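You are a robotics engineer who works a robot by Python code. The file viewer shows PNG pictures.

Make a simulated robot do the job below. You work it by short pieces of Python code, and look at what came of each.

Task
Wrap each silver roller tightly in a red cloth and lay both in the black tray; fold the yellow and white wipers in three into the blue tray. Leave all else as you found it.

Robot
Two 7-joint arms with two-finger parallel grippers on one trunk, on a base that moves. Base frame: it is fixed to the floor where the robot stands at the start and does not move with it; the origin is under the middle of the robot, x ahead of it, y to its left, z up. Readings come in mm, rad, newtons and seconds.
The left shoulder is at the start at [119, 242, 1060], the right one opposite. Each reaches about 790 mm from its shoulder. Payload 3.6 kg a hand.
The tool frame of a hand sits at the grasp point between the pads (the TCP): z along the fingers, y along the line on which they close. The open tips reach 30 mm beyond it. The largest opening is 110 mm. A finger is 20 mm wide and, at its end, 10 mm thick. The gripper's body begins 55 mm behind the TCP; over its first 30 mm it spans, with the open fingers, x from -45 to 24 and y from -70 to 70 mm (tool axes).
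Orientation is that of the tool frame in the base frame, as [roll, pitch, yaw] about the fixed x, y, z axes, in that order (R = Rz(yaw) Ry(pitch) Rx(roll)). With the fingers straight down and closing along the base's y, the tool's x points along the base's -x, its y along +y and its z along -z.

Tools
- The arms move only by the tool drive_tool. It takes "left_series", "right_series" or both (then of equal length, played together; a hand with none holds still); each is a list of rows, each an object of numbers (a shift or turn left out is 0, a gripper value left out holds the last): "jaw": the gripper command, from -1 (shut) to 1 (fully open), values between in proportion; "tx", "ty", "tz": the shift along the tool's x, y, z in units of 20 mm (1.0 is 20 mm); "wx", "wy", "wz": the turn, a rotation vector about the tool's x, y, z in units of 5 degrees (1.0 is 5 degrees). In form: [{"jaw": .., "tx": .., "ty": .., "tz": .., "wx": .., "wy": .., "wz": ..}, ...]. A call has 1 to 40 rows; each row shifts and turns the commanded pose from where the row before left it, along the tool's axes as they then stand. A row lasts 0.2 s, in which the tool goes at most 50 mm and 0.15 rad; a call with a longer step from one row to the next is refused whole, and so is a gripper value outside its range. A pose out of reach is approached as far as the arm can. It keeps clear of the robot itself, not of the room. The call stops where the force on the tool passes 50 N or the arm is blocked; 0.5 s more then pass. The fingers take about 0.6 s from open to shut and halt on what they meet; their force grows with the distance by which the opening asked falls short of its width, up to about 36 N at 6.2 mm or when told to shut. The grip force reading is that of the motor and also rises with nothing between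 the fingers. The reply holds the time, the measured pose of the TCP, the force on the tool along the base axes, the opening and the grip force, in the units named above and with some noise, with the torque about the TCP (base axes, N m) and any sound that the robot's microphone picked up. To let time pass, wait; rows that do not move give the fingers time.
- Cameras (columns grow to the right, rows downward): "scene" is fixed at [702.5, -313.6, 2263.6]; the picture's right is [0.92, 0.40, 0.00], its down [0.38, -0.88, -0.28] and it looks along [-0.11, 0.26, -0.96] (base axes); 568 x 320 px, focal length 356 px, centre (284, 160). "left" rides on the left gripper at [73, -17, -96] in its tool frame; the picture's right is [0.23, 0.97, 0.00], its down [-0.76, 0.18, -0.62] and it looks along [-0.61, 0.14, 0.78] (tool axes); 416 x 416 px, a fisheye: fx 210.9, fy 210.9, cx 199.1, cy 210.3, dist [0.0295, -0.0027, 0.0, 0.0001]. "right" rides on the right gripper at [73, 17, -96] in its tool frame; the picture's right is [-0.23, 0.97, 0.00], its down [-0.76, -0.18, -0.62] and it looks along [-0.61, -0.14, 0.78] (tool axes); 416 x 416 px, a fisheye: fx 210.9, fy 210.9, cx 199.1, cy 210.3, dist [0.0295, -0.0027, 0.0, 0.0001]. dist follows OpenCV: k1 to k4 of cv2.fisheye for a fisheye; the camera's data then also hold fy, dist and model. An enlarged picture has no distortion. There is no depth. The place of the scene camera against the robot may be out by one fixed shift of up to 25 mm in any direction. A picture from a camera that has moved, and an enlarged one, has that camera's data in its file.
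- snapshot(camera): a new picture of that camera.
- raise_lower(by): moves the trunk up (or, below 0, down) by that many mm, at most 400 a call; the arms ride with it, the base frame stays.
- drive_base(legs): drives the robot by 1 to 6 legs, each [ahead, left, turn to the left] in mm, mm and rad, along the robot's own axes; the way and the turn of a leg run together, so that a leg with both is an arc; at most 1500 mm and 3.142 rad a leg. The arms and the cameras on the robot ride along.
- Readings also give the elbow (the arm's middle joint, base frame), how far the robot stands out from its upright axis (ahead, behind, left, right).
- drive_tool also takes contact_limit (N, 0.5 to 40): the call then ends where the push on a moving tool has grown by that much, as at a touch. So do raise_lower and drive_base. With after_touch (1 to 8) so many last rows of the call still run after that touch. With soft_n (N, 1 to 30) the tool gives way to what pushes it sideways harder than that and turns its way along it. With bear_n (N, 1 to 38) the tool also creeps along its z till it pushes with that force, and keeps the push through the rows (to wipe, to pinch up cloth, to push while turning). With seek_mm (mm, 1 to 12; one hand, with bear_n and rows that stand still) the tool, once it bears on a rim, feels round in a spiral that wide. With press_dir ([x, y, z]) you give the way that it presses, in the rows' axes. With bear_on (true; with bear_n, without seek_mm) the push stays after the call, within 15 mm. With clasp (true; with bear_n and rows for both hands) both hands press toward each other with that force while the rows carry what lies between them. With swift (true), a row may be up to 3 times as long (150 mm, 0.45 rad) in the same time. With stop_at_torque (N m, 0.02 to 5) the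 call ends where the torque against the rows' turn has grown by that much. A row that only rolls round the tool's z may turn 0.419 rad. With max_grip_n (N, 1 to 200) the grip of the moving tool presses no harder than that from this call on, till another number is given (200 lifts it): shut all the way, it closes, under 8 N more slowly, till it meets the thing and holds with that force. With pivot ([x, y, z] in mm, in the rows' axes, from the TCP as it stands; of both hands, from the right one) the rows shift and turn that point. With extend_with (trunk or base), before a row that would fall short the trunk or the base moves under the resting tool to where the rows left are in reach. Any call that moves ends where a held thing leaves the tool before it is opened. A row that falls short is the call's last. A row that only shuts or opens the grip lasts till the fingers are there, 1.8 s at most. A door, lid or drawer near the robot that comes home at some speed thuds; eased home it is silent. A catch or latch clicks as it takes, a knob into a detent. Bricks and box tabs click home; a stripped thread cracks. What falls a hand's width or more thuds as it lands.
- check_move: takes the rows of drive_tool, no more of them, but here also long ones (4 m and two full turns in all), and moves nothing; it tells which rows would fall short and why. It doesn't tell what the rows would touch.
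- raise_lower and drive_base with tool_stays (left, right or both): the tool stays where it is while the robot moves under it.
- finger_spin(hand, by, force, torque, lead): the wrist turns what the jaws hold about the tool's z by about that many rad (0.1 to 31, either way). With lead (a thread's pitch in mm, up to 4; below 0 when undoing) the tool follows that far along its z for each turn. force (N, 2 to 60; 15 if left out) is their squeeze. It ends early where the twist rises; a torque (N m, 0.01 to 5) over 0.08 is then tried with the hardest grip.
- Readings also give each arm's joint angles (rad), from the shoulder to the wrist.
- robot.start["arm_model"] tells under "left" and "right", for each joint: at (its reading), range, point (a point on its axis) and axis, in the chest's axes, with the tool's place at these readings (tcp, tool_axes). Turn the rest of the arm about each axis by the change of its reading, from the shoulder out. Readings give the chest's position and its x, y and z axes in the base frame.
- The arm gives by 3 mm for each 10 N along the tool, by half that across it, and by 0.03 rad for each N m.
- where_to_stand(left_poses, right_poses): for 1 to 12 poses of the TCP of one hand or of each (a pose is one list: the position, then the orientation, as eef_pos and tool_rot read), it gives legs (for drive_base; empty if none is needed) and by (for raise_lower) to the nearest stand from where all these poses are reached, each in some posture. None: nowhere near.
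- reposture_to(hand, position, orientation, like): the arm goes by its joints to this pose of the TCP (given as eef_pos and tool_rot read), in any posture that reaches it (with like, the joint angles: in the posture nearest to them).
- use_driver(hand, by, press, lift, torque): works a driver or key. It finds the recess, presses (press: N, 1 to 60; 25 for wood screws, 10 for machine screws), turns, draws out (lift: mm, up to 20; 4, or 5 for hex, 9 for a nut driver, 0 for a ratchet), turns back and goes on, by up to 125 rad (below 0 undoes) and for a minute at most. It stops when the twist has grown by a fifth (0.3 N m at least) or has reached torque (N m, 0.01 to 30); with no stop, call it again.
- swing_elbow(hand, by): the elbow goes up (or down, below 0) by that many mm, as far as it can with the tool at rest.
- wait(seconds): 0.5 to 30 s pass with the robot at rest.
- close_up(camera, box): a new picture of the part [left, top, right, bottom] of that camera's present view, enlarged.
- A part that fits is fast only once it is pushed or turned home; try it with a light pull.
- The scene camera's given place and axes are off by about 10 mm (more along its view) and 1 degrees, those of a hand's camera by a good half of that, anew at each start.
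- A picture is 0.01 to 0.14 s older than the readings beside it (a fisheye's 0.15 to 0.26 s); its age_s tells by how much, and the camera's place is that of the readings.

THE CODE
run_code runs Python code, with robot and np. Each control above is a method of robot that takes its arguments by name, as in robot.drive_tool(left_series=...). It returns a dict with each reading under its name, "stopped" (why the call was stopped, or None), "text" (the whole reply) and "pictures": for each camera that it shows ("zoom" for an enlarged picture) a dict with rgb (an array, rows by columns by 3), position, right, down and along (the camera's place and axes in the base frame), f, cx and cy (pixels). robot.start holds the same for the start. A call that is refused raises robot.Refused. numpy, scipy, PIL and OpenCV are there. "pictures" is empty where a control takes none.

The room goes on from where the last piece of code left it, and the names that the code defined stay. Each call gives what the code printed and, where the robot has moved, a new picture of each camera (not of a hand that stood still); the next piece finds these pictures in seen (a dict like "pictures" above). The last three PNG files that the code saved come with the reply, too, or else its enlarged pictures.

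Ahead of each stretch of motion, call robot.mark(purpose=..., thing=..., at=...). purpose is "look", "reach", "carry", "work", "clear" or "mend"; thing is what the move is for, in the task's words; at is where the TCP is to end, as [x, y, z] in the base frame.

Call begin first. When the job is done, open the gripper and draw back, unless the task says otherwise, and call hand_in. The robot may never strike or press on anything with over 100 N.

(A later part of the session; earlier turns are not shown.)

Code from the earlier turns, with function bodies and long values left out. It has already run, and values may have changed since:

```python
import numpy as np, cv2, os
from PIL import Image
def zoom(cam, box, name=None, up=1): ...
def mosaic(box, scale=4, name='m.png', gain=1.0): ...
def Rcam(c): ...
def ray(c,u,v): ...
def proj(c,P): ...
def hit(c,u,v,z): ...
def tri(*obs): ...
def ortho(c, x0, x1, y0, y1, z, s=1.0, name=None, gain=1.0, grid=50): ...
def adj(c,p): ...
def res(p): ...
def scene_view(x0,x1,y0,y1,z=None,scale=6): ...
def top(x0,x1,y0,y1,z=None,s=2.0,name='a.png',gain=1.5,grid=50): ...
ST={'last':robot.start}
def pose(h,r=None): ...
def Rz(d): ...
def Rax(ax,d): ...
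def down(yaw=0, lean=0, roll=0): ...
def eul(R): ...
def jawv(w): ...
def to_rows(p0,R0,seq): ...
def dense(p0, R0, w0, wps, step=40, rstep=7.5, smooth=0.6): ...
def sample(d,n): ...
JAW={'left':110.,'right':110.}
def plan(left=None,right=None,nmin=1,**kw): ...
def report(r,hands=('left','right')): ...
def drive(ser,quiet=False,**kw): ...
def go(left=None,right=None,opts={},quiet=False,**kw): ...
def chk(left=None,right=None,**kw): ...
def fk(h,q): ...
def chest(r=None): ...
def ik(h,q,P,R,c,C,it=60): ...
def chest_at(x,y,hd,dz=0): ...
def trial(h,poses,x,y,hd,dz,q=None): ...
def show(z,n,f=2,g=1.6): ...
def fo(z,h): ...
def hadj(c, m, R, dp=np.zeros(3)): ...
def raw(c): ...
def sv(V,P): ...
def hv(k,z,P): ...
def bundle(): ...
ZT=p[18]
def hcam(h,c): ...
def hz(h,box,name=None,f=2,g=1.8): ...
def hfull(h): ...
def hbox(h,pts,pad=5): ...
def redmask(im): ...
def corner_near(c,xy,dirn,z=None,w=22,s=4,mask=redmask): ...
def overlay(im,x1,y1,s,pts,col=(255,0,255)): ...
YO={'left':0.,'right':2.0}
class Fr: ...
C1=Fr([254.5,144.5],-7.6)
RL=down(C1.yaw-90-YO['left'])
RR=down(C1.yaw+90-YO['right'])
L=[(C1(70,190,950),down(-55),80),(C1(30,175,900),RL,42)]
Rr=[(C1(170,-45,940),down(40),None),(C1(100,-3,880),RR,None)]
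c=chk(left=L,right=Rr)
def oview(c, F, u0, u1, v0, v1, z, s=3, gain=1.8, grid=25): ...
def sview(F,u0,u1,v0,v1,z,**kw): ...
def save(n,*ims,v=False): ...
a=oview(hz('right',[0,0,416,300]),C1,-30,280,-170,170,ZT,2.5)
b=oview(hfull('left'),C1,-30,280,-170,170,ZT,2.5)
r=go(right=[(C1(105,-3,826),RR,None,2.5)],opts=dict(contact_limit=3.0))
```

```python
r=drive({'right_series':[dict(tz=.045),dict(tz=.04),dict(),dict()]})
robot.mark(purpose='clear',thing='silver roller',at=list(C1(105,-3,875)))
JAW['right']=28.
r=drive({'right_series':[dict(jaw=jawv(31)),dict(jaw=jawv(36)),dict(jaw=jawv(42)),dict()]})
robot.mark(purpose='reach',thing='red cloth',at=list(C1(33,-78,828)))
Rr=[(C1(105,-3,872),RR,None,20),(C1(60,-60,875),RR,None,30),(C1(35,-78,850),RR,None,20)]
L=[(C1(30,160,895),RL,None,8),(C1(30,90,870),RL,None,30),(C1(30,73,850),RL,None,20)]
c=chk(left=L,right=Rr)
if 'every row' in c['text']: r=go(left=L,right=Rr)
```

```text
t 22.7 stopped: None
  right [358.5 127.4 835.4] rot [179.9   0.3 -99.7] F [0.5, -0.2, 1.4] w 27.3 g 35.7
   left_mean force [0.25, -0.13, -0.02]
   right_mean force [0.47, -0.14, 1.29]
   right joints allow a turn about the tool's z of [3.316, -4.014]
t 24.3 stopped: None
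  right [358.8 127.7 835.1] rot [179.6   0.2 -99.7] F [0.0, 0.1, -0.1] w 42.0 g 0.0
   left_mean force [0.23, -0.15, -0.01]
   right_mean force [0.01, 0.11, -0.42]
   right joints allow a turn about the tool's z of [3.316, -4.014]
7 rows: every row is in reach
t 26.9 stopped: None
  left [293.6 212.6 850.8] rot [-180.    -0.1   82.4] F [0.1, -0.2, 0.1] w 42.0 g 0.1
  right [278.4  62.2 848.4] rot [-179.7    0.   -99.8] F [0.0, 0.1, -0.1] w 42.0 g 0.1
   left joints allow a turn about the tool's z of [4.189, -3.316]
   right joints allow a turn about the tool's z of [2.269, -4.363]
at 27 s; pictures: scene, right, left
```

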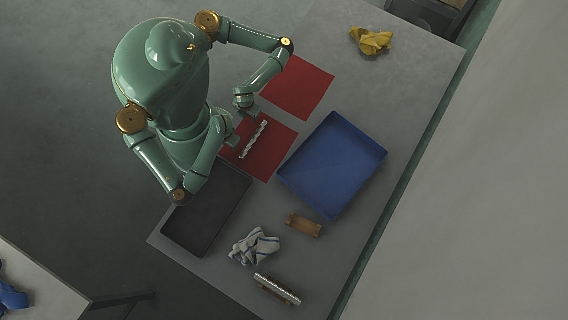

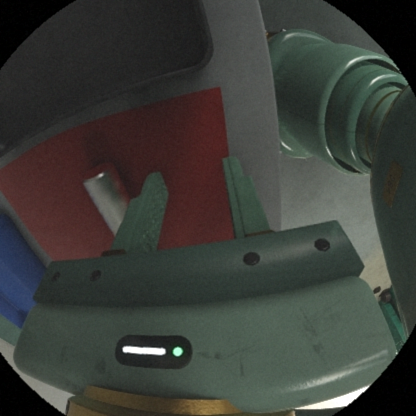

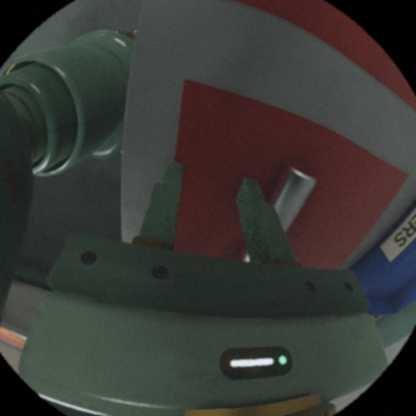

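```python
def marktips(im,F,u1,v1,s,h,w=None,at=None):
    P,R=pose(h); w=ST['last'][h+'_gripper_width'] if w is None else w
    if at is not None: P=at
    for sg in (-1,1):
        q=[F.inv(P+R@np.array([x,sg*y,30.])) for x,y in ((10,w/2),(-10,w/2),(-10,w/2+10),(10,w/2+10),(10,w/2))]
        overlay(im,u1,v1,s,q)
    return im
a=oview(hz('left',[140,60,340,270]),C1,-30,140,0,150,ZT,4,2.0,10); marktips(a,C1,140,150,4,'left')
b=oview(hz('right',[60,60,260,270]),C1,-30,140,-150,0,ZT,4,2.0,10); marktips(b,C1,140,0,4,'right')
save('a.png',a,b)
save('b.png',sview(C1,-30,280,-170,170,ZT+15,s=3))
print(ST['last']['right_joint angles'],ST['last']['right_elbow'],ST['last']['left_joint angles'],ST['last']['left_elbow'])
```

```text
[1.499, 0.483, -1.292, 2.199, 2.232, -2.33, 0.984] [235.1, -215.0, 967.9] [1.567, 0.456, -1.354, 2.185, 2.213, -2.243, 0.908] [331.0, 493.9, 984.0]
at 27 s; pictures: a.png, b.png
```

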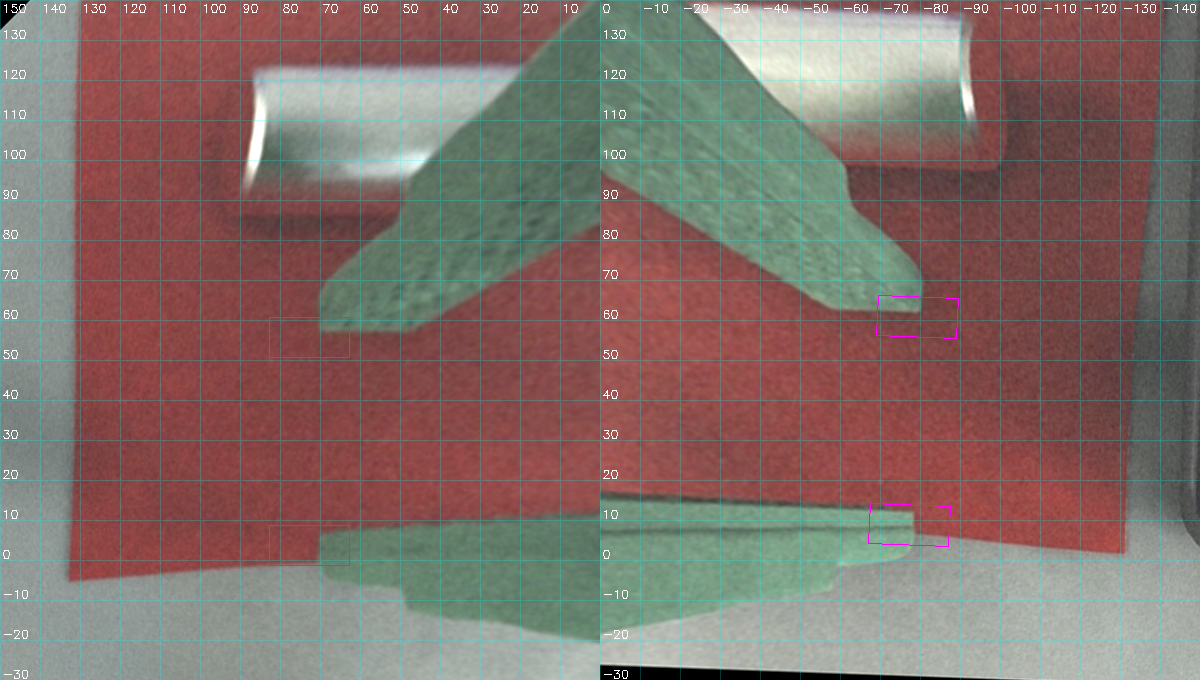

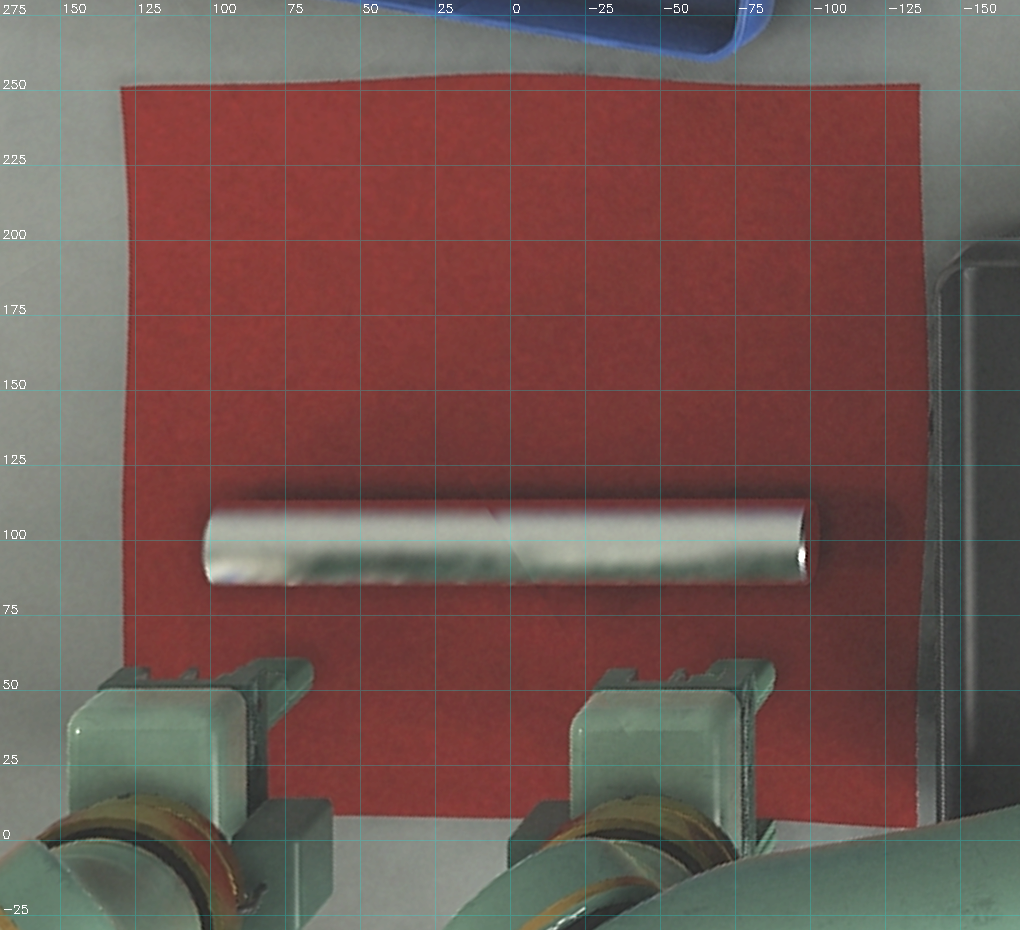

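```python
r=go(left=[(C1(30,73,833),RL,None,9)],right=[(C1(36,-78,833),RR,None,9)],quiet=True)
robot.mark(purpose='work',thing='red cloth',at=list(C1(54,-78,829)))
r=drive({'left_series':[dict()]*4,'right_series':[dict()]*4},bear_n=7)
print(r['text'])
```

```text
t 28.8 stopped: None
  left [293.9 212.9 830.1] rot [-179.9    0.    82.5] F [0.0, 0.5, 6.9] w 42.0 g 0.1
  right [280.   62.9 833.7] rot [179.9  -0.2 -99.2] F [-0.5, -0.6, 7.0] w 42.0 g 0.1
   left_mean force [0.44, -0.47, 4.49]
   right_mean force [-0.17, 0.03, 5.99]
   left joints allow a turn about the tool's z of [4.189, -2.443]
   right joints allow a turn about the tool's z of [2.269, -4.189]
time_s: 28.8
left_eef_pos: [293.9, 212.9, 830.1]
left_tool_rot: [-3.14, 0.0, 1.44]
left_ft_force: [0.0, 0.5, 6.9]
left_mean force: [0.44, -0.47, 4.49]
left_ft_torque: [0.04, 0.18, -0.01]
left_gripper_width: 42.0
left_grip_force: 0.1
left_joint angles: [1.504, 0.461, -1.363, 2.173, 2.136, -2.231, 0.873]
left_elbow: [324.9, 496.0, 965.7]
right_eef_pos: [280.0, 62.9, 833.7]
right_tool_rot: [3.14, -0.003, -1.731]
right_ft_force: [-0.5, -0.6, 7.0]
right_mean force: [-0.17, 0.03, 5.99]
right_ft_torque: [0.03, -0.01, -0.01]
right_gripper_width: 42.0
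right_grip_force: 0.1
right_joint angles: [1.456, 0.478, -1.297, 2.178, 2.187, -2.328, 0.948]
right_elbow: [231.0, -213.0, 955.9]
left joints allow a turn about the tool's z of: [4.189, -2.443]
right joints allow a turn about the tool's z of: [2.269, -4.189]
trunk travel left (down, up): [-179.0, 585.0]
robot x, y, heading: [-113.8, 190.7, -0.121]
stands out: [470.0, 310.0, 420.0, 420.0]
chest position: [-12.1, 179.8, 1065.4]
chest axes: [[0.9538, -0.1173, -0.2766], [0.122, 0.9925, 0.0], [0.2745, -0.0338, 0.961]]
at 29 s; pictures: scene, right, left
```

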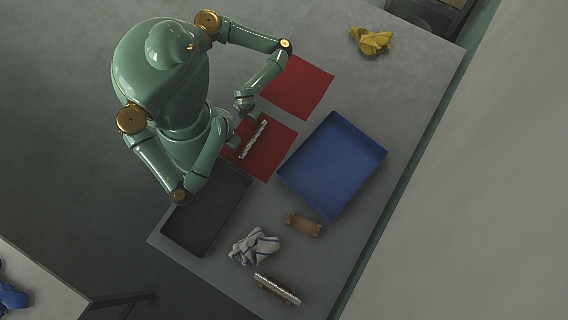

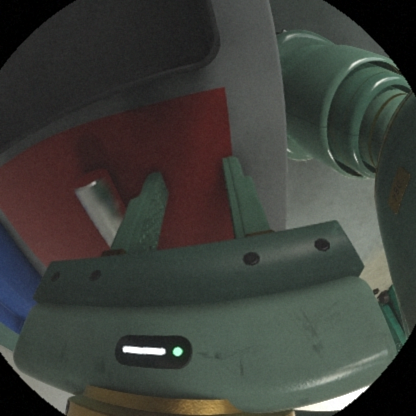

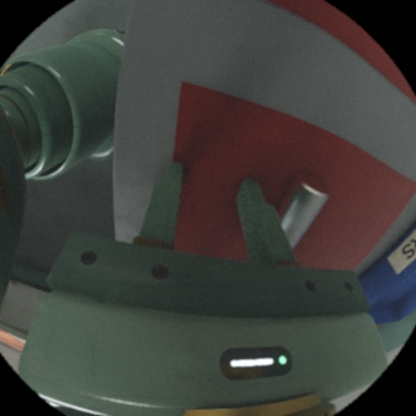

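```python
ws=[42,37,32,27,22,17,12]
def closing(sg,ws,first=None):
    rows=[dict(first or {})]
    for a,b in zip(ws[:-1],ws[1:]): rows.append(dict(jaw=jawv(b),ty=sg*(a-b)/2/20))
    rows.append(dict(jaw=-1,ty=sg*(ws[-1]-4)/2/20)); rows+= [dict(),dict()]
    return rows
r=drive({'left_series':closing(1,ws,dict(wx=.16)),'right_series':closing(-1,ws)},bear_n=7)
print(r['left_ft_torque'],r['right_ft_torque'])
def both(n='a.png',bl=[140,70,340,270],br=[60,70,260,270],g=2.0):
    a=hz('left',bl); b=hz('right',br); ST['zl'],ST['zr']=a,b
    save(n,show(a,None,1.8,g),show(b,None,1.8,g))
both()
save('b.png',sview(C1,-30,280,-170,170,ZT+15,s=3))
```

```text
t 31.3 stopped: None
  left [311.7 210.3 829.8] rot [-179.4    0.4   82.5] F [-1.4, -0.4, 8.9] w 2.1 g 6.8
  right [297.9  59.6 834.1] rot [-180.     0.   -99.1] F [-0.2, 1.3, 8.5] w 1.9 g 36.1
   left_mean force [-1.31, -0.16, 7.93]
   right_mean force [-0.94, 0.67, 7.63]
   left joints allow a turn about the tool's z of [4.189, -2.443]
   right joints allow a turn about the tool's z of [2.443, -4.189]
[0.03, 0.05, 0.0] [0.04, 0.04, -0.01]
at 31 s; pictures: scene, right, left, a.png, b.png
```

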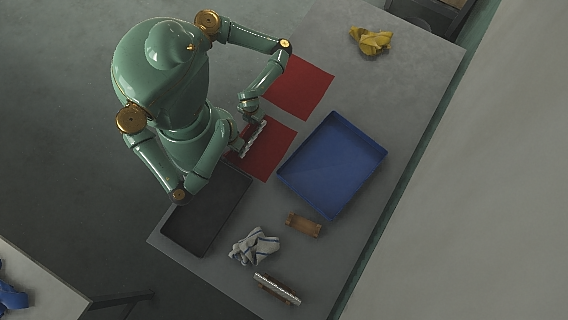

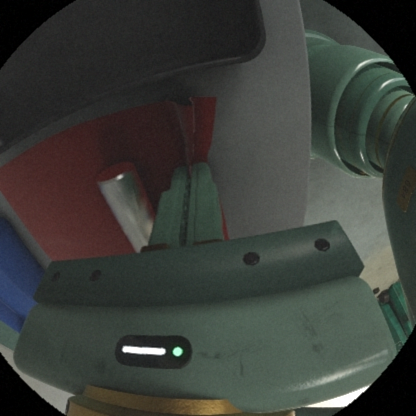

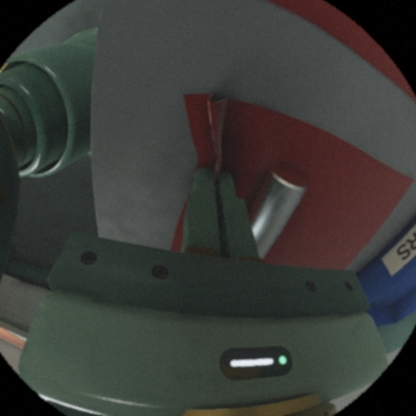

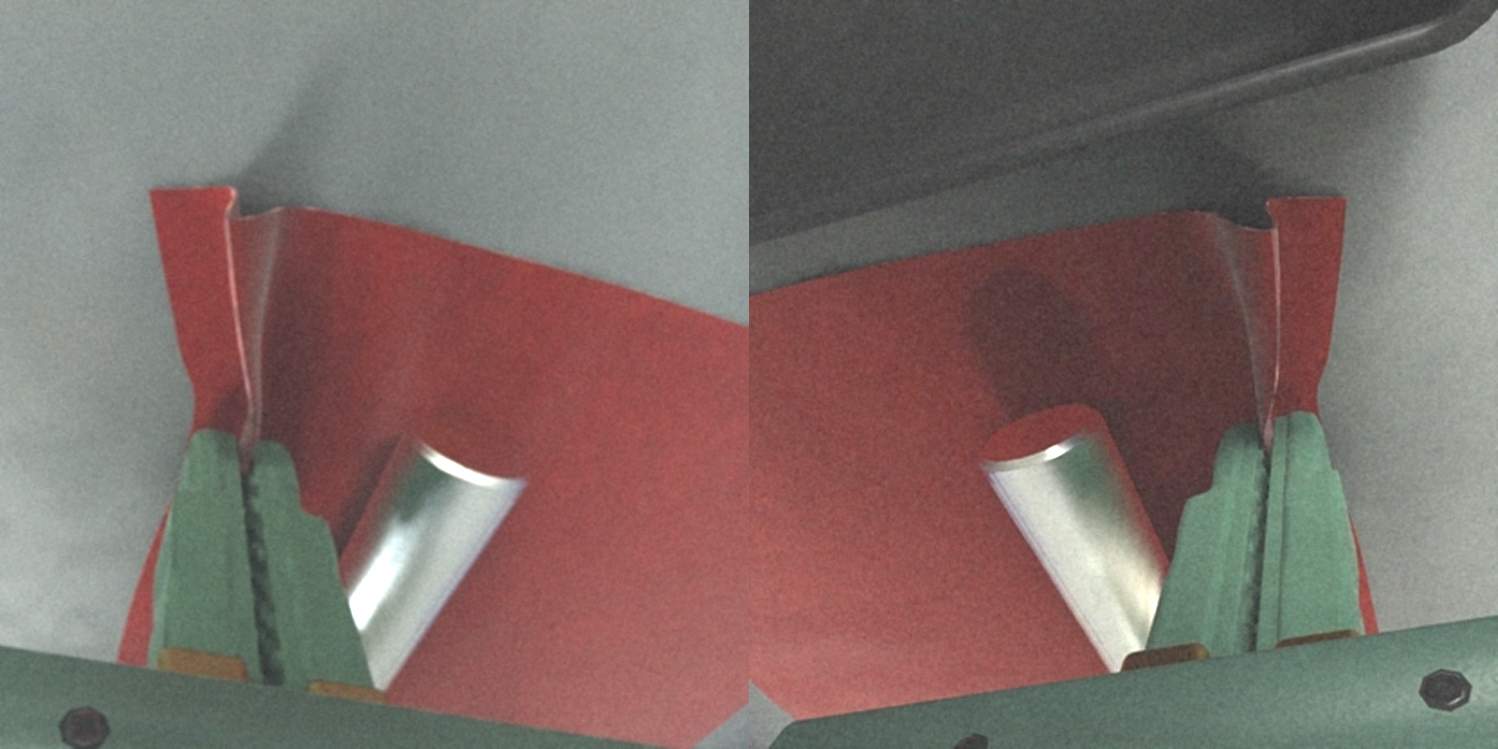

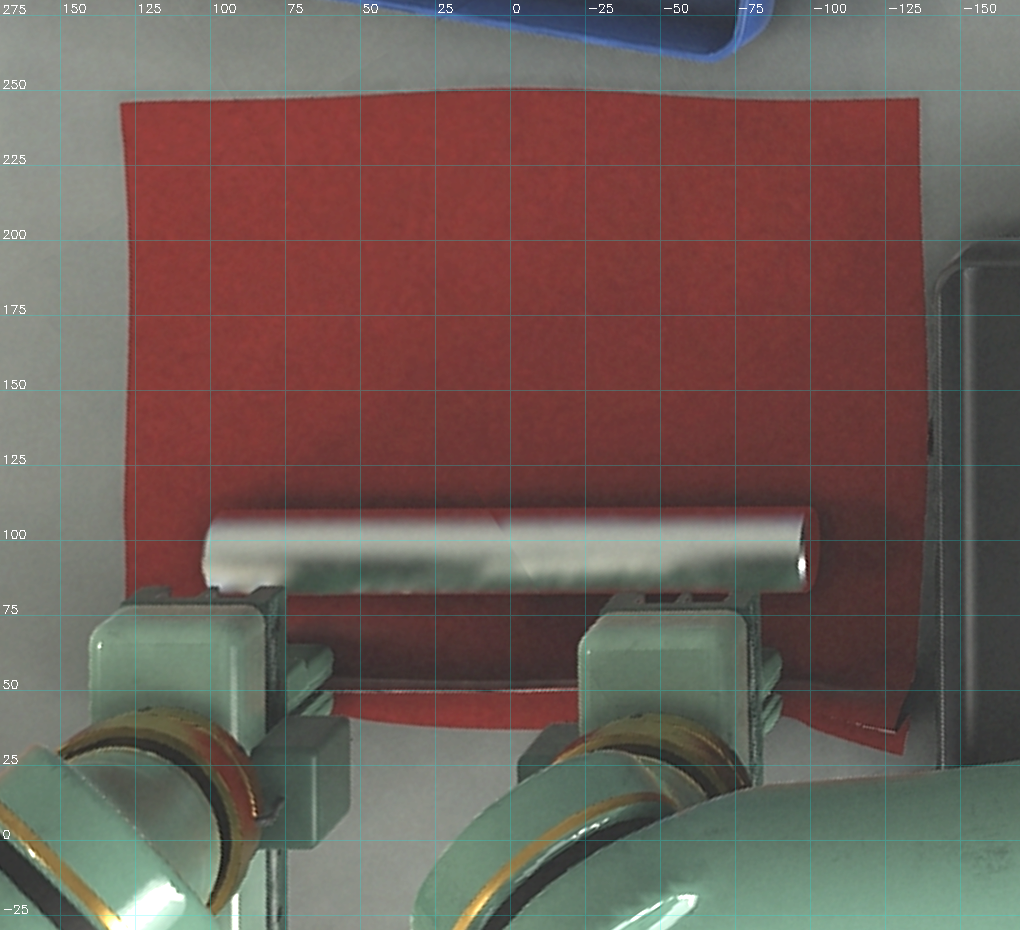

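```python
Z0={'left':829.5,'right':833.3}   # TCP height with the tips on the bench
OFF={'left':np.array([0.,0.]),'right':np.array([5.,-3.])}  # told minus true, in the cloth frame
VV={'left':73.,'right':-75.}
RLc=pose('left')[1]; RRc=pose('right')[1]
RH={'left':Rax(np.r_[C1.l,0],0.8)@RL,'right':RR}
def tipwp(F,h,u,hh,w=None,step=8,lean=0,v=None):
    R=Rax(np.r_[F.l,0],lean)@RH[h]      # lean>0: the hand leans forward, tips point back
    v=VV[h] if v is None else v
    tip=F(u+OFF[h][0],v+OFF[h][1],Z0[h]-30+hh)
    return (tip-30*R[:,2],R,w,step)
def two(F,pts,**kw):
    return go(left=[tipwp(F,'left',*q) for q in pts],right=[tipwp(F,'right',*q) for q in pts],**kw)
print(C1.inv(pose('left')[0]),C1.inv(pose('right')[0]))
r=two(C1,[(50,12),(55,24),(65,34),(80,38),(95,37),(104,35)],smooth=.4)
both()
save('b.png',sview(C1,-30,280,-170,170,ZT+15,s=3))
```

```text
[ 48.    72.79 829.8 ] [ 54.25 -78.41 834.1 ]
t 33.8 stopped: None
  left [369.  203.3 861.4] rot [-179.    -0.1   82.5] F [0.0, -0.5, -0.1] w 2.1 g 6.4
  right [352.6  52.1 865.7] rot [-180.    -0.1  -99.5] F [-0.1, 0.2, 0.2] w 1.9 g 36.0
   left joints allow a turn about the tool's z of [4.014, -3.316]
   right joints allow a turn about the tool's z of [3.316, -4.014]
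at 36 s; pictures: scene, right, left, a.png, b.png
```

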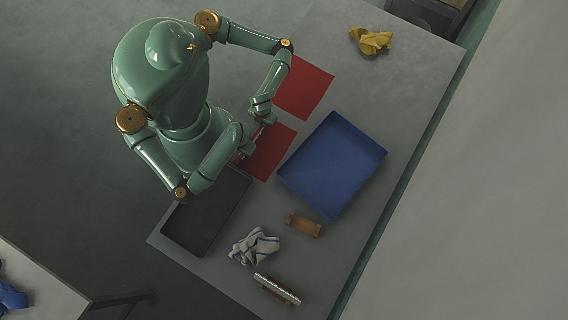

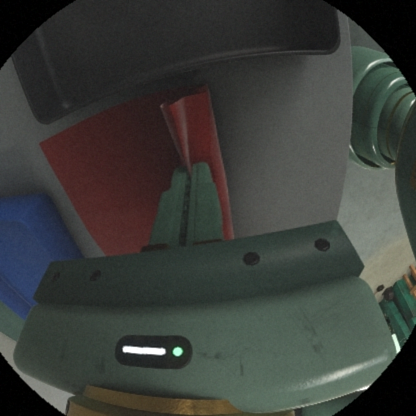

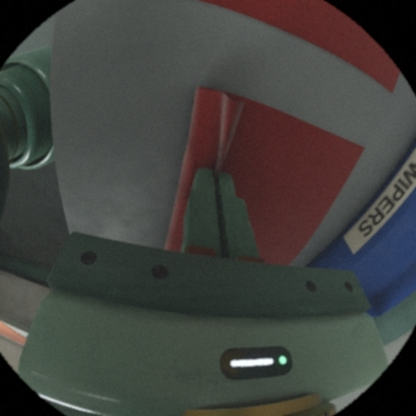

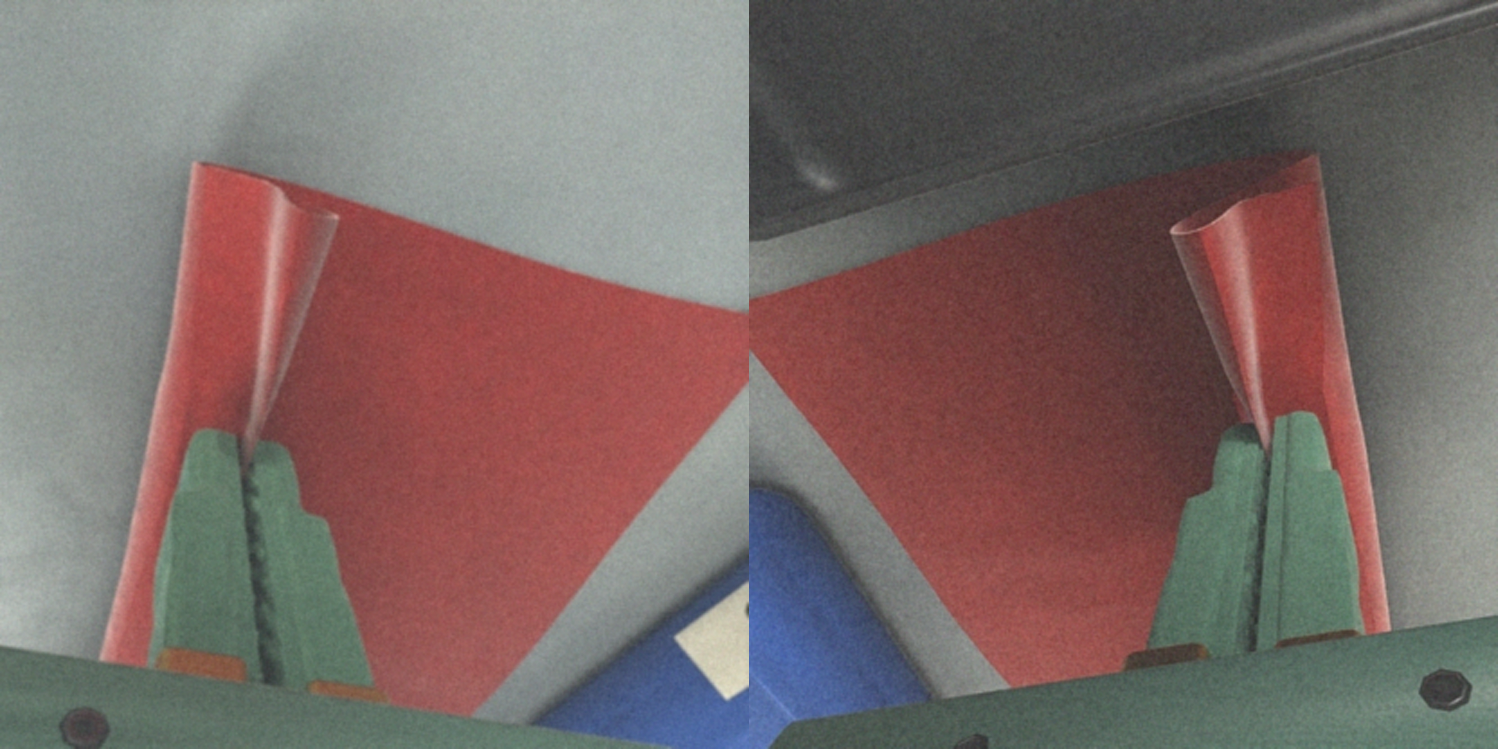

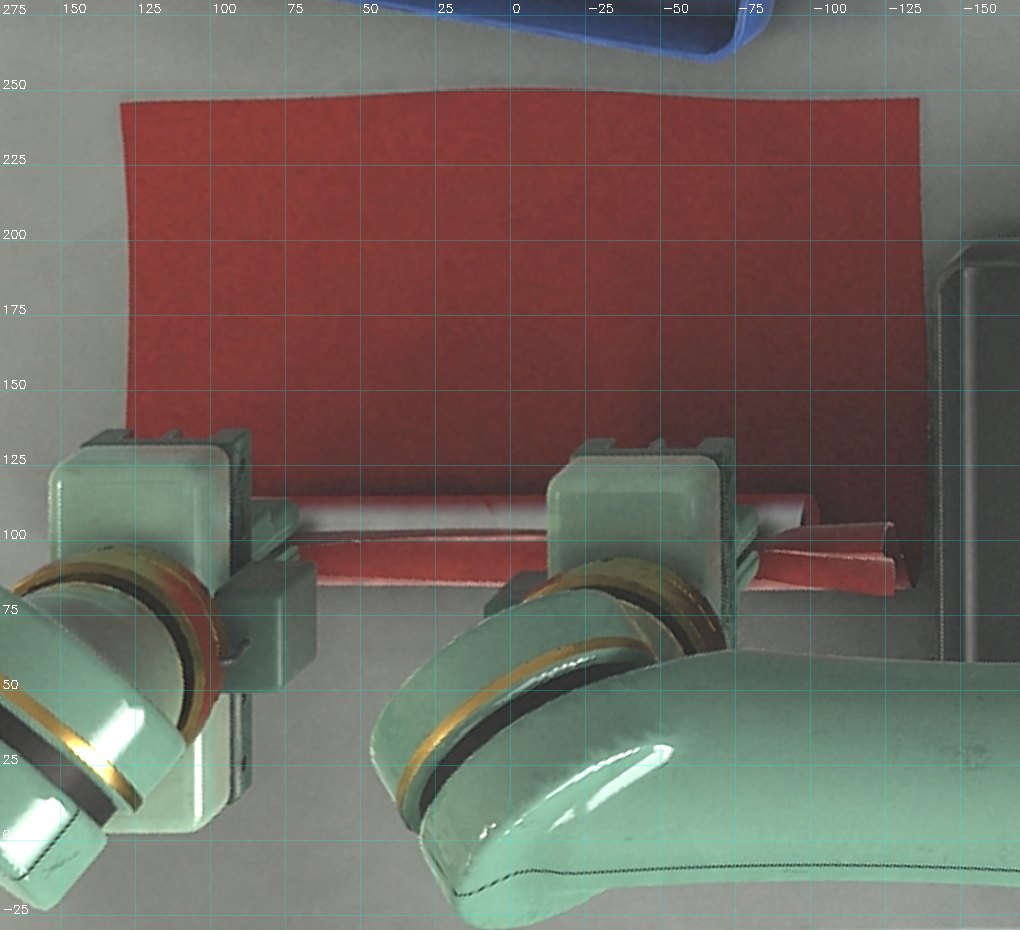

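```python
def opening(sg,ws,tz=0):
    rows=[]
    for i,(a,b) in enumerate(zip(ws[:-1],ws[1:])): rows.append(dict(jaw=jawv(b),ty=sg*(b-a)/2/20,tz=tz/20 if i==0 else 0))
    return rows+[dict()]
ws=[2,13,22,31,40]
r=drive({'left_series':opening(1,ws,1.0),'right_series':opening(-1,ws,1.0)})
both()
save('b.png',sview(C1,50,200,-170,170,ZT+15,s=4))
```

```text
t 39.1 stopped: None
  left [387.2 201.  859.9] rot [-178.8   -0.1   82.5] F [-0.2, -0.3, -0.1] w 40.1 g 0.1
  right [372.5  49.2 863.9] rot [ 179.7   -0.2 -100. ] F [0.0, 0.0, -0.2] w 39.9 g 0.2
   left joints allow a turn about the tool's z of [4.014, -3.316]
   right joints allow a turn about the tool's z of [3.316, -4.014]
at 39 s; pictures: scene, right, left, a.png, b.png
```

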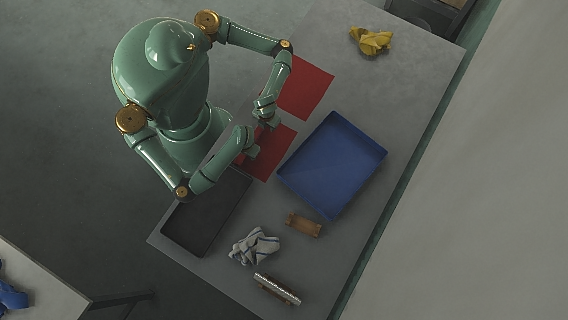

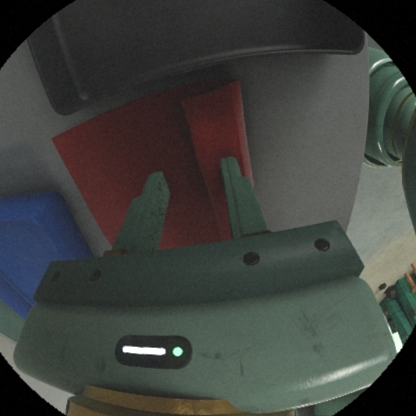

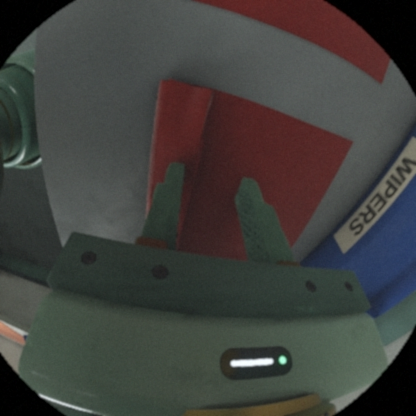

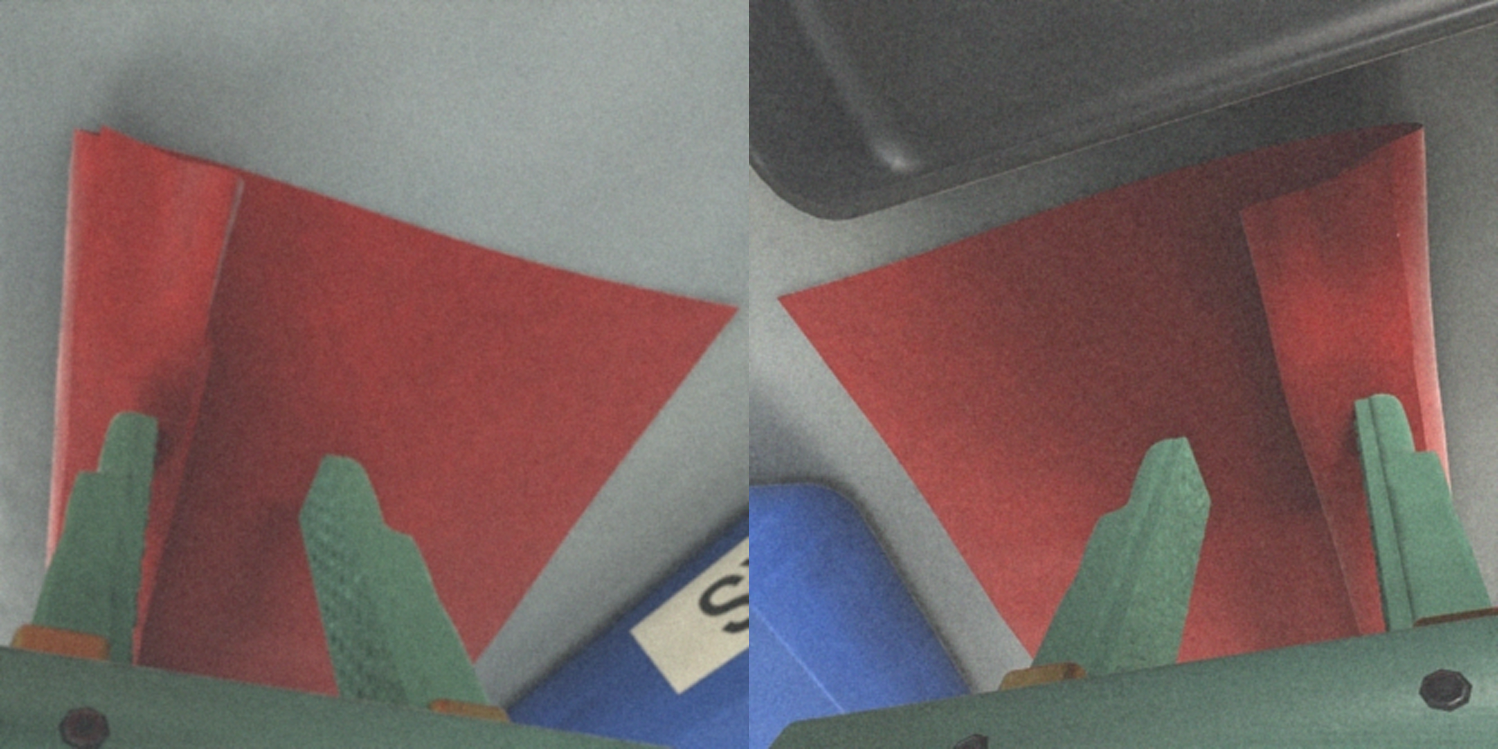

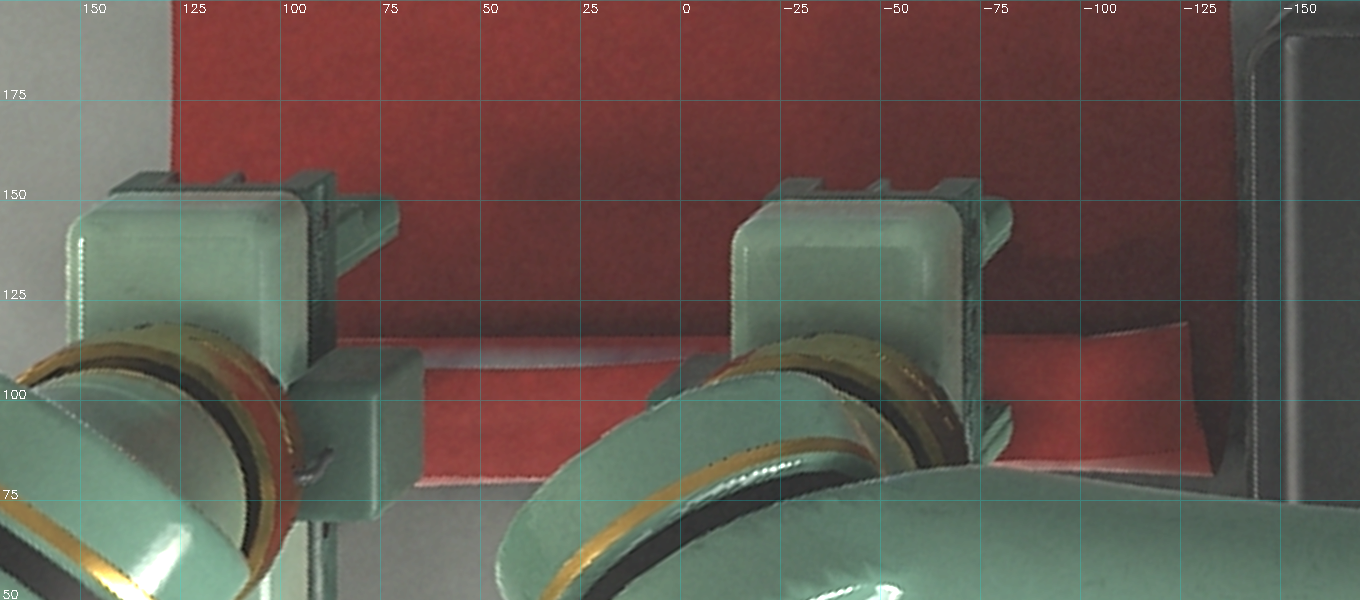

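```python
_pose=pose
def cpose(h):
    P,R=_pose(h); F=np.array(ST['last'][h+'_ft_force']); f=-F@R[:,2]
    return (P+R[:,2]*0.33*f if f>2 else P),R
def plan(left=None,right=None,nmin=1,**kw):
    ds={h:dense(*cpose(h),JAW[h],w,**kw) for h,w in (('left',left),('right',right)) if w}
    n=max(nmin,int(np.ceil(max(d[0][-1] for d in ds.values())-1e-6)))
    out={}
    for h,d in ds.items():
        seq=sample(d,n); prev=JAW[h]; s2=[]
        for a,b,w in seq:
            s2.append((a,b,None if abs(w-prev)<1e-6 else w)); prev=w
        out[h+'_series']=to_rows(*cpose(h),s2)
    return out
def stroke_profile(s0,s1,R=16.,g=14.,fl=9.):
    s=np.linspace(s0,s1,400); a=np.abs(s)
    d=np.where(a>g/2+fl,a-g/2-fl,np.where(a<g/2,g/2-a,0))
    dip=R-np.sqrt(R*R-d*d); ds=abs(s[1]-s[0])
    xc=np.r_[0,np.cumsum((ds/np.sqrt(1-(d/R)**2))[1:])]
    return xc, xc-(s-s0), dip-dip[0]
def stroke(s0,s1,R=16.,n=9,N=5,g=14.):
    xc,xh,dip=stroke_profile(s0,s1,R,g)
    e=np.linspace(0,1,n+1); e=0.5*e+0.5*(1-np.cos(np.pi*e))/2
    X=xh[-1]*e; D=np.interp(X,xh,dip)
    mk=lambda sg:[dict()]*3+[dict(ty=sg*float(X[i+1]-X[i])/20,tz=float(D[i+1]-D[i])/20) for i in range(n)]+[dict()]
    r=drive({'left_series':mk(1),'right_series':mk(-1)},bear_n=N)
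    print('roll travel',round(xc[-1],1),'hand',round(xh[-1],1)); return xc[-1]
robot.mark(purpose='work',thing='silver roller',at=list(C1(170,-78,862)))
uc=101.
r=two(C1,[(120,36,36,8),(uc-17,36,14,12),(uc-17,31.5,14,5)],smooth=.3,quiet=True)
print(C1.inv(pose('left')[0]),C1.inv(pose('right')[0]))
uc+=stroke(17,-23)
both()
save('b.png',sview(C1,70,270,-170,170,ZT+15,s=4))
```

```text
[ 84.14  72.57 860.5 ] [ 88.16 -78.53 865.2 ]
t 43.8 stopped: None
  left [427.4 194.2 853.5] rot [-179.4   -0.4   82.1] F [0.4, -0.5, 1.6] w 14.1 g 0.0
  right [411.6  42.5 860.7] rot [-179.9    0.3  -99.5] F [0.7, 0.5, 4.4] w 14.1 g 0.0
   left joints allow a turn about the tool's z of [3.84, -3.491]
   right joints allow a turn about the tool's z of [3.316, -3.84]
roll travel 40.7 hand 80.7
at 44 s; pictures: scene, right, left, a.png, b.png
```

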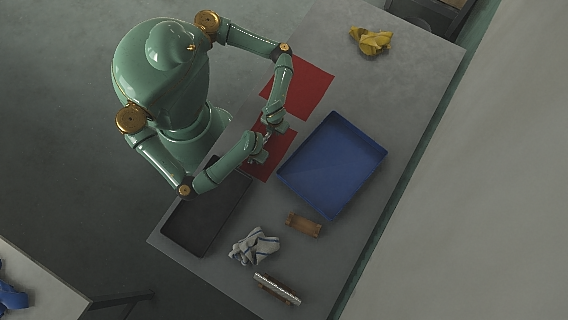

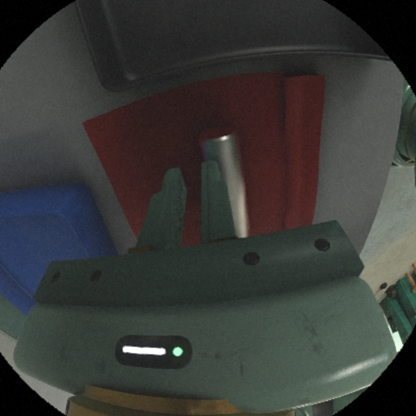

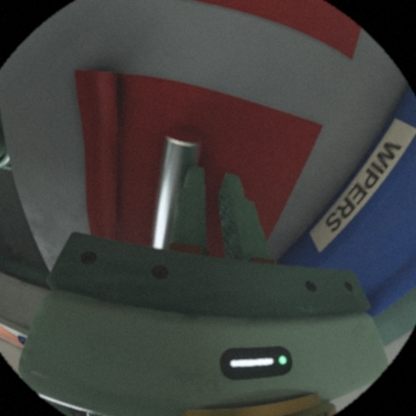

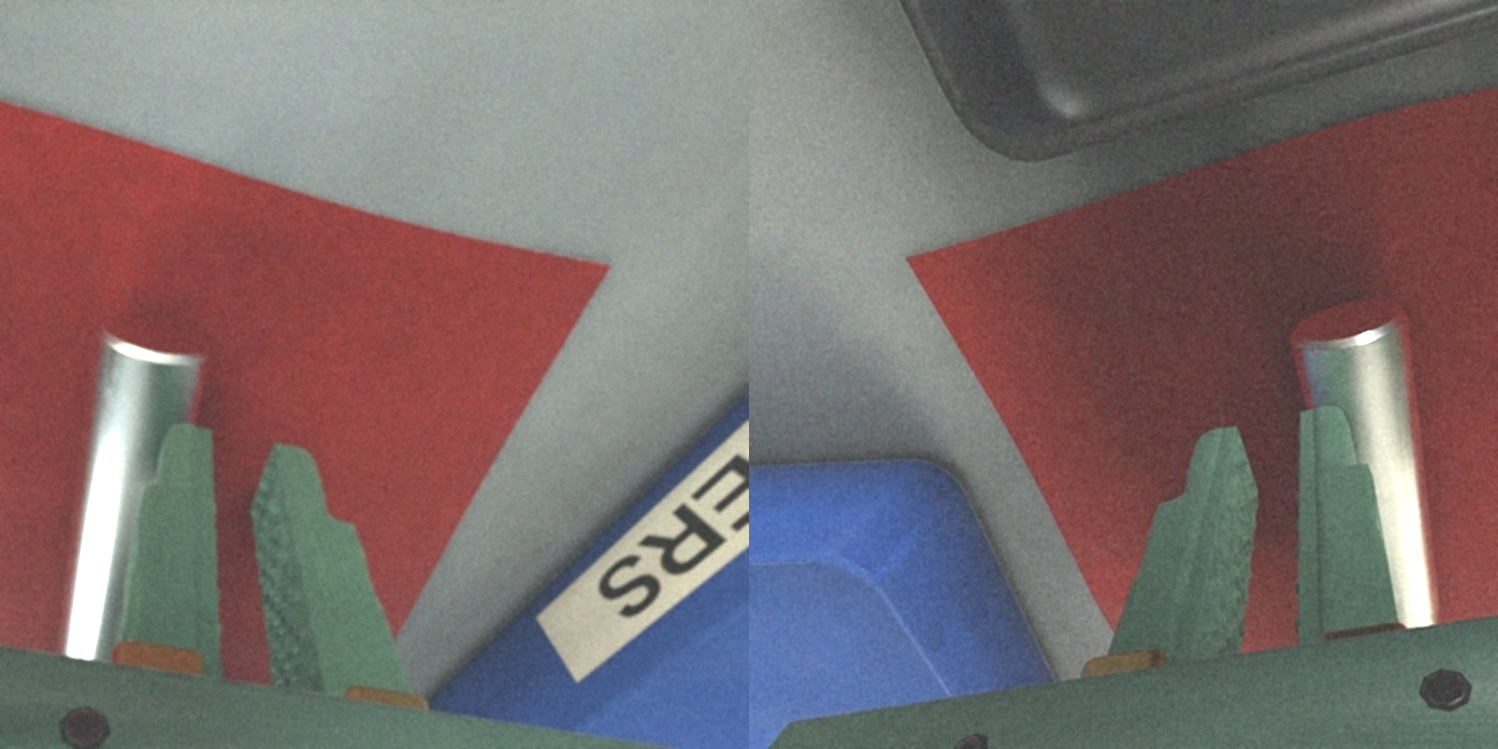

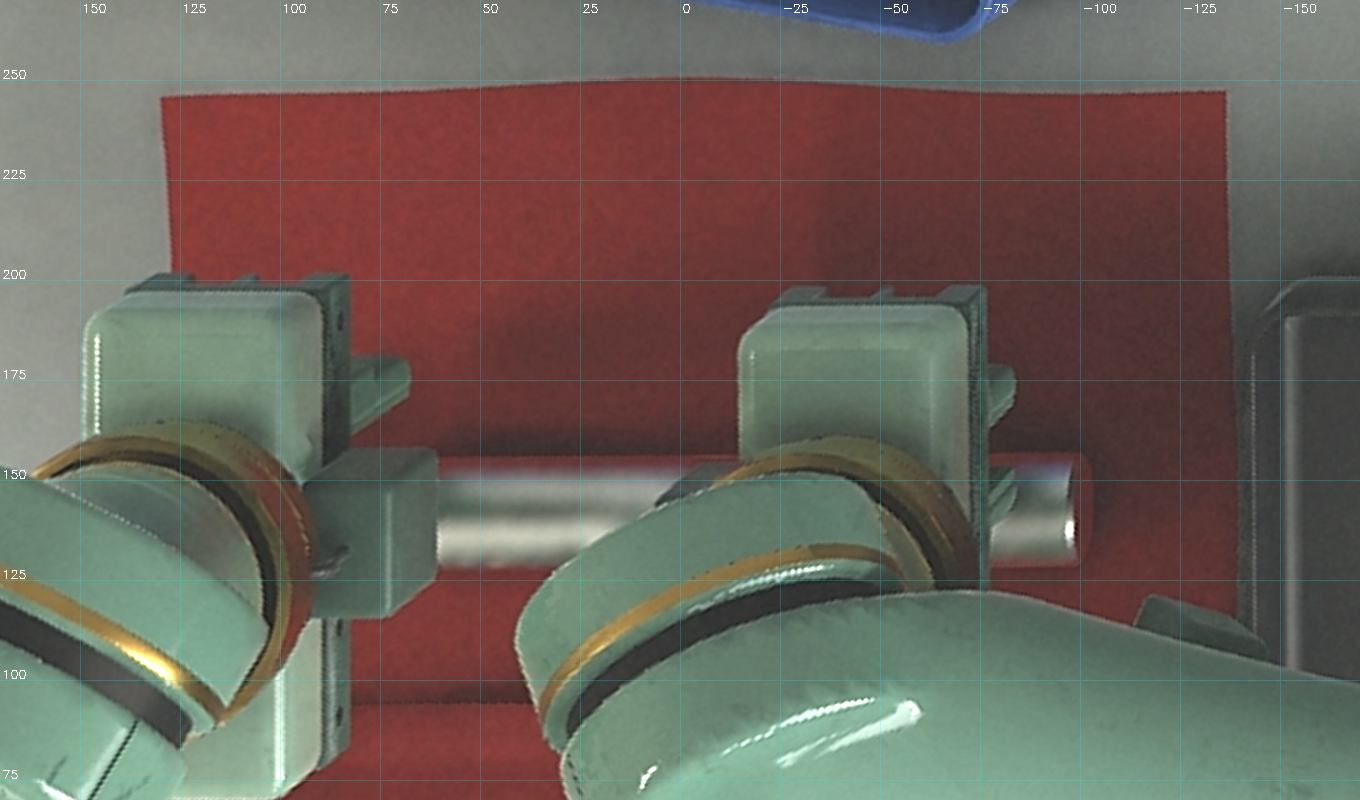

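```python
both('a.png',[50,50,150,150],[255,55,355,155],2.4)
a=oview(hz('left',[40,50,260,270]),C1,20,180,0,150,ZT,4,2.2,10)
b=oview(hz('right',[170,55,360,245]),C1,20,180,-150,0,ZT,4,2.2,10)
save('b.png',a,b)
```

```text
at 44 s; pictures: a.png, b.png
```

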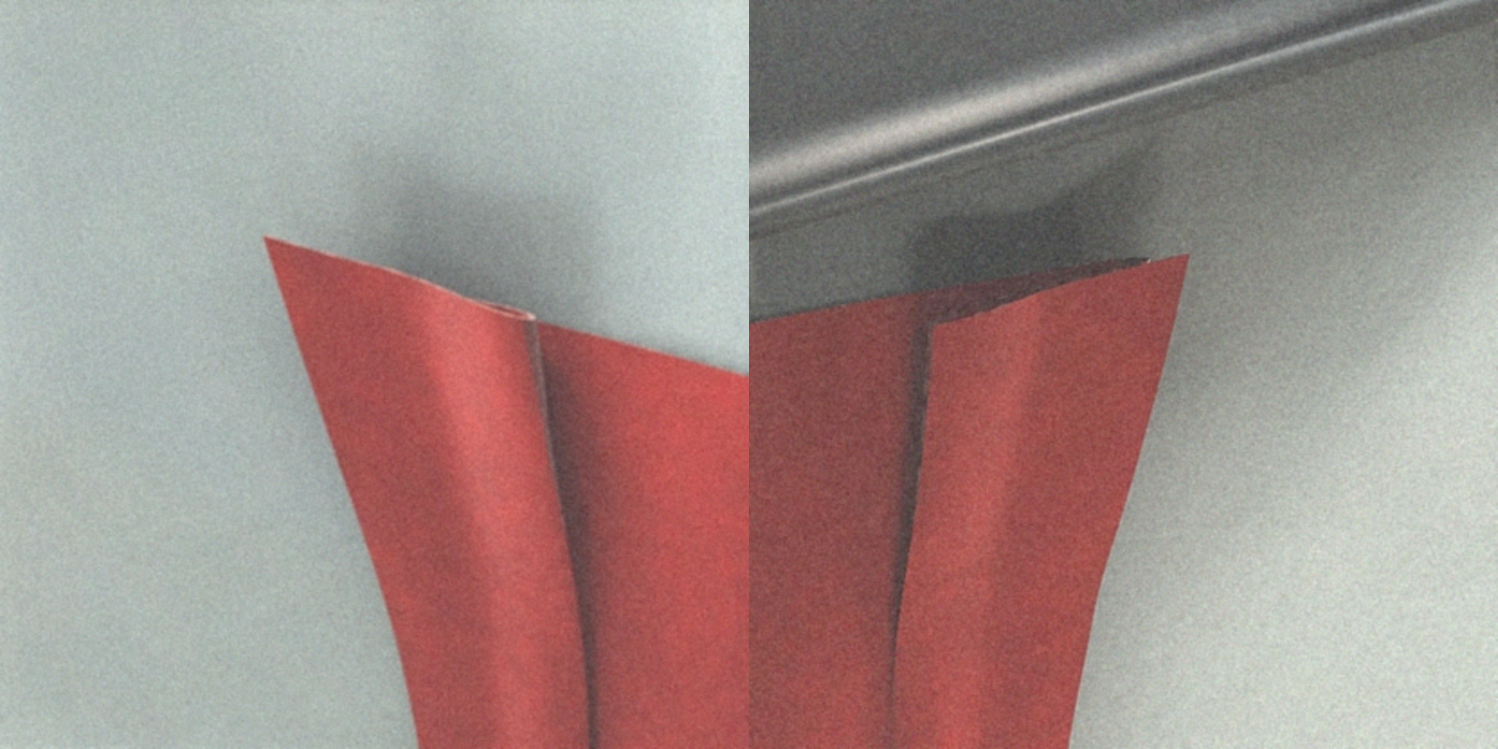

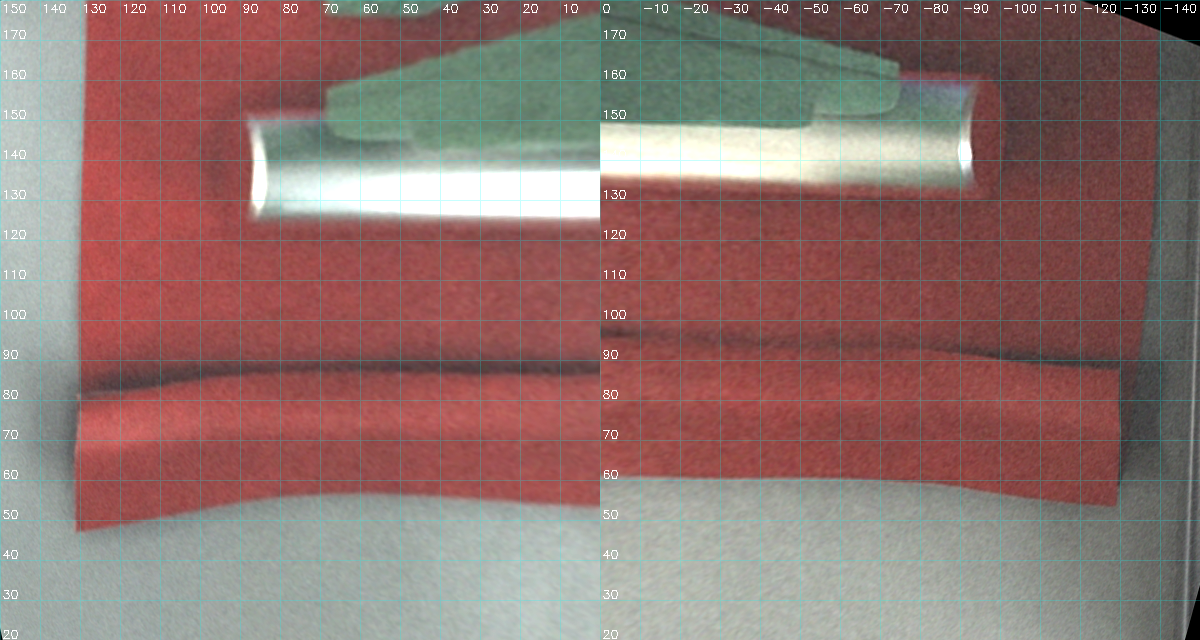

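```python
def stroke(s0,s1,R=16.,n=9,N=5,g=14.,pre=3):
    d=1 if s1<s0 else -1
    xc,xh,dip=stroke_profile(d*s0,d*s1,R,g)
    e=np.linspace(0,1,n+1); e=0.5*e+0.5*(1-np.cos(np.pi*e))/2
    X=xh[-1]*e; D=np.interp(X,xh,dip)
    mk=lambda sg:[dict()]*pre+[dict(ty=d*sg*float(X[i+1]-X[i])/20,tz=float(D[i+1]-D[i])/20) for i in range(n)]+[dict()]
    r=drive({'left_series':mk(1),'right_series':mk(-1)},bear_n=N)
    print('roll travel',round(d*xc[-1],1),'hand',round(xh[-1],1)); return d*xc[-1]
robot.mark(purpose='mend',thing='red cloth',at=list(C1(77,-78,845)))
uc=142+stroke(-23,7,R=14.5,n=7,pre=1)
r=two(C1,[(103,37,None,6),(76,35,None,14),(71,17,None,9)],smooth=.3)
both()
a=oview(hz('left',[120,50,320,270]),C1,20,140,0,150,ZT+3,4,2.2,10); marktips(a,C1,140,150,4,'left')
b=oview(hz('right',[80,55,280,255]),C1,20,140,-150,0,ZT+3,4,2.2,10); marktips(b,C1,140,0,4,'right')
save('b.png',a,b)
```

```text
t 45.9 stopped: None
  left [367.  202.8 856.1] rot [-179.7   -0.1   82.1] F [0.5, -1.0, 6.0] w 14.1 g 0.0
  right [351.3  52.2 861.9] rot [-179.4    0.3  -99.5] F [0.6, -0.4, 5.8] w 14.1 g 0.3
   left joints allow a turn about the tool's z of [4.014, -3.316]
   right joints allow a turn about the tool's z of [3.316, -4.014]
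roll travel -30.9 hand 60.9
t 47.7 stopped: None
  left [334.9 207.5 846. ] rot [-179.    -0.3   82.6] F [0.1, 0.0, 0.1] w 14.1 g 0.1
  right [319.   57.  850.7] rot [179.8  -0.3 -99.5] F [0.1, 0.1, 0.0] w 14.1 g 0.0
   left joints allow a turn about the tool's z of [4.014, -3.316]
   right joints allow a turn about the tool's z of [3.142, -4.189]
at 48 s; pictures: scene, right, left, a.png, b.png
```

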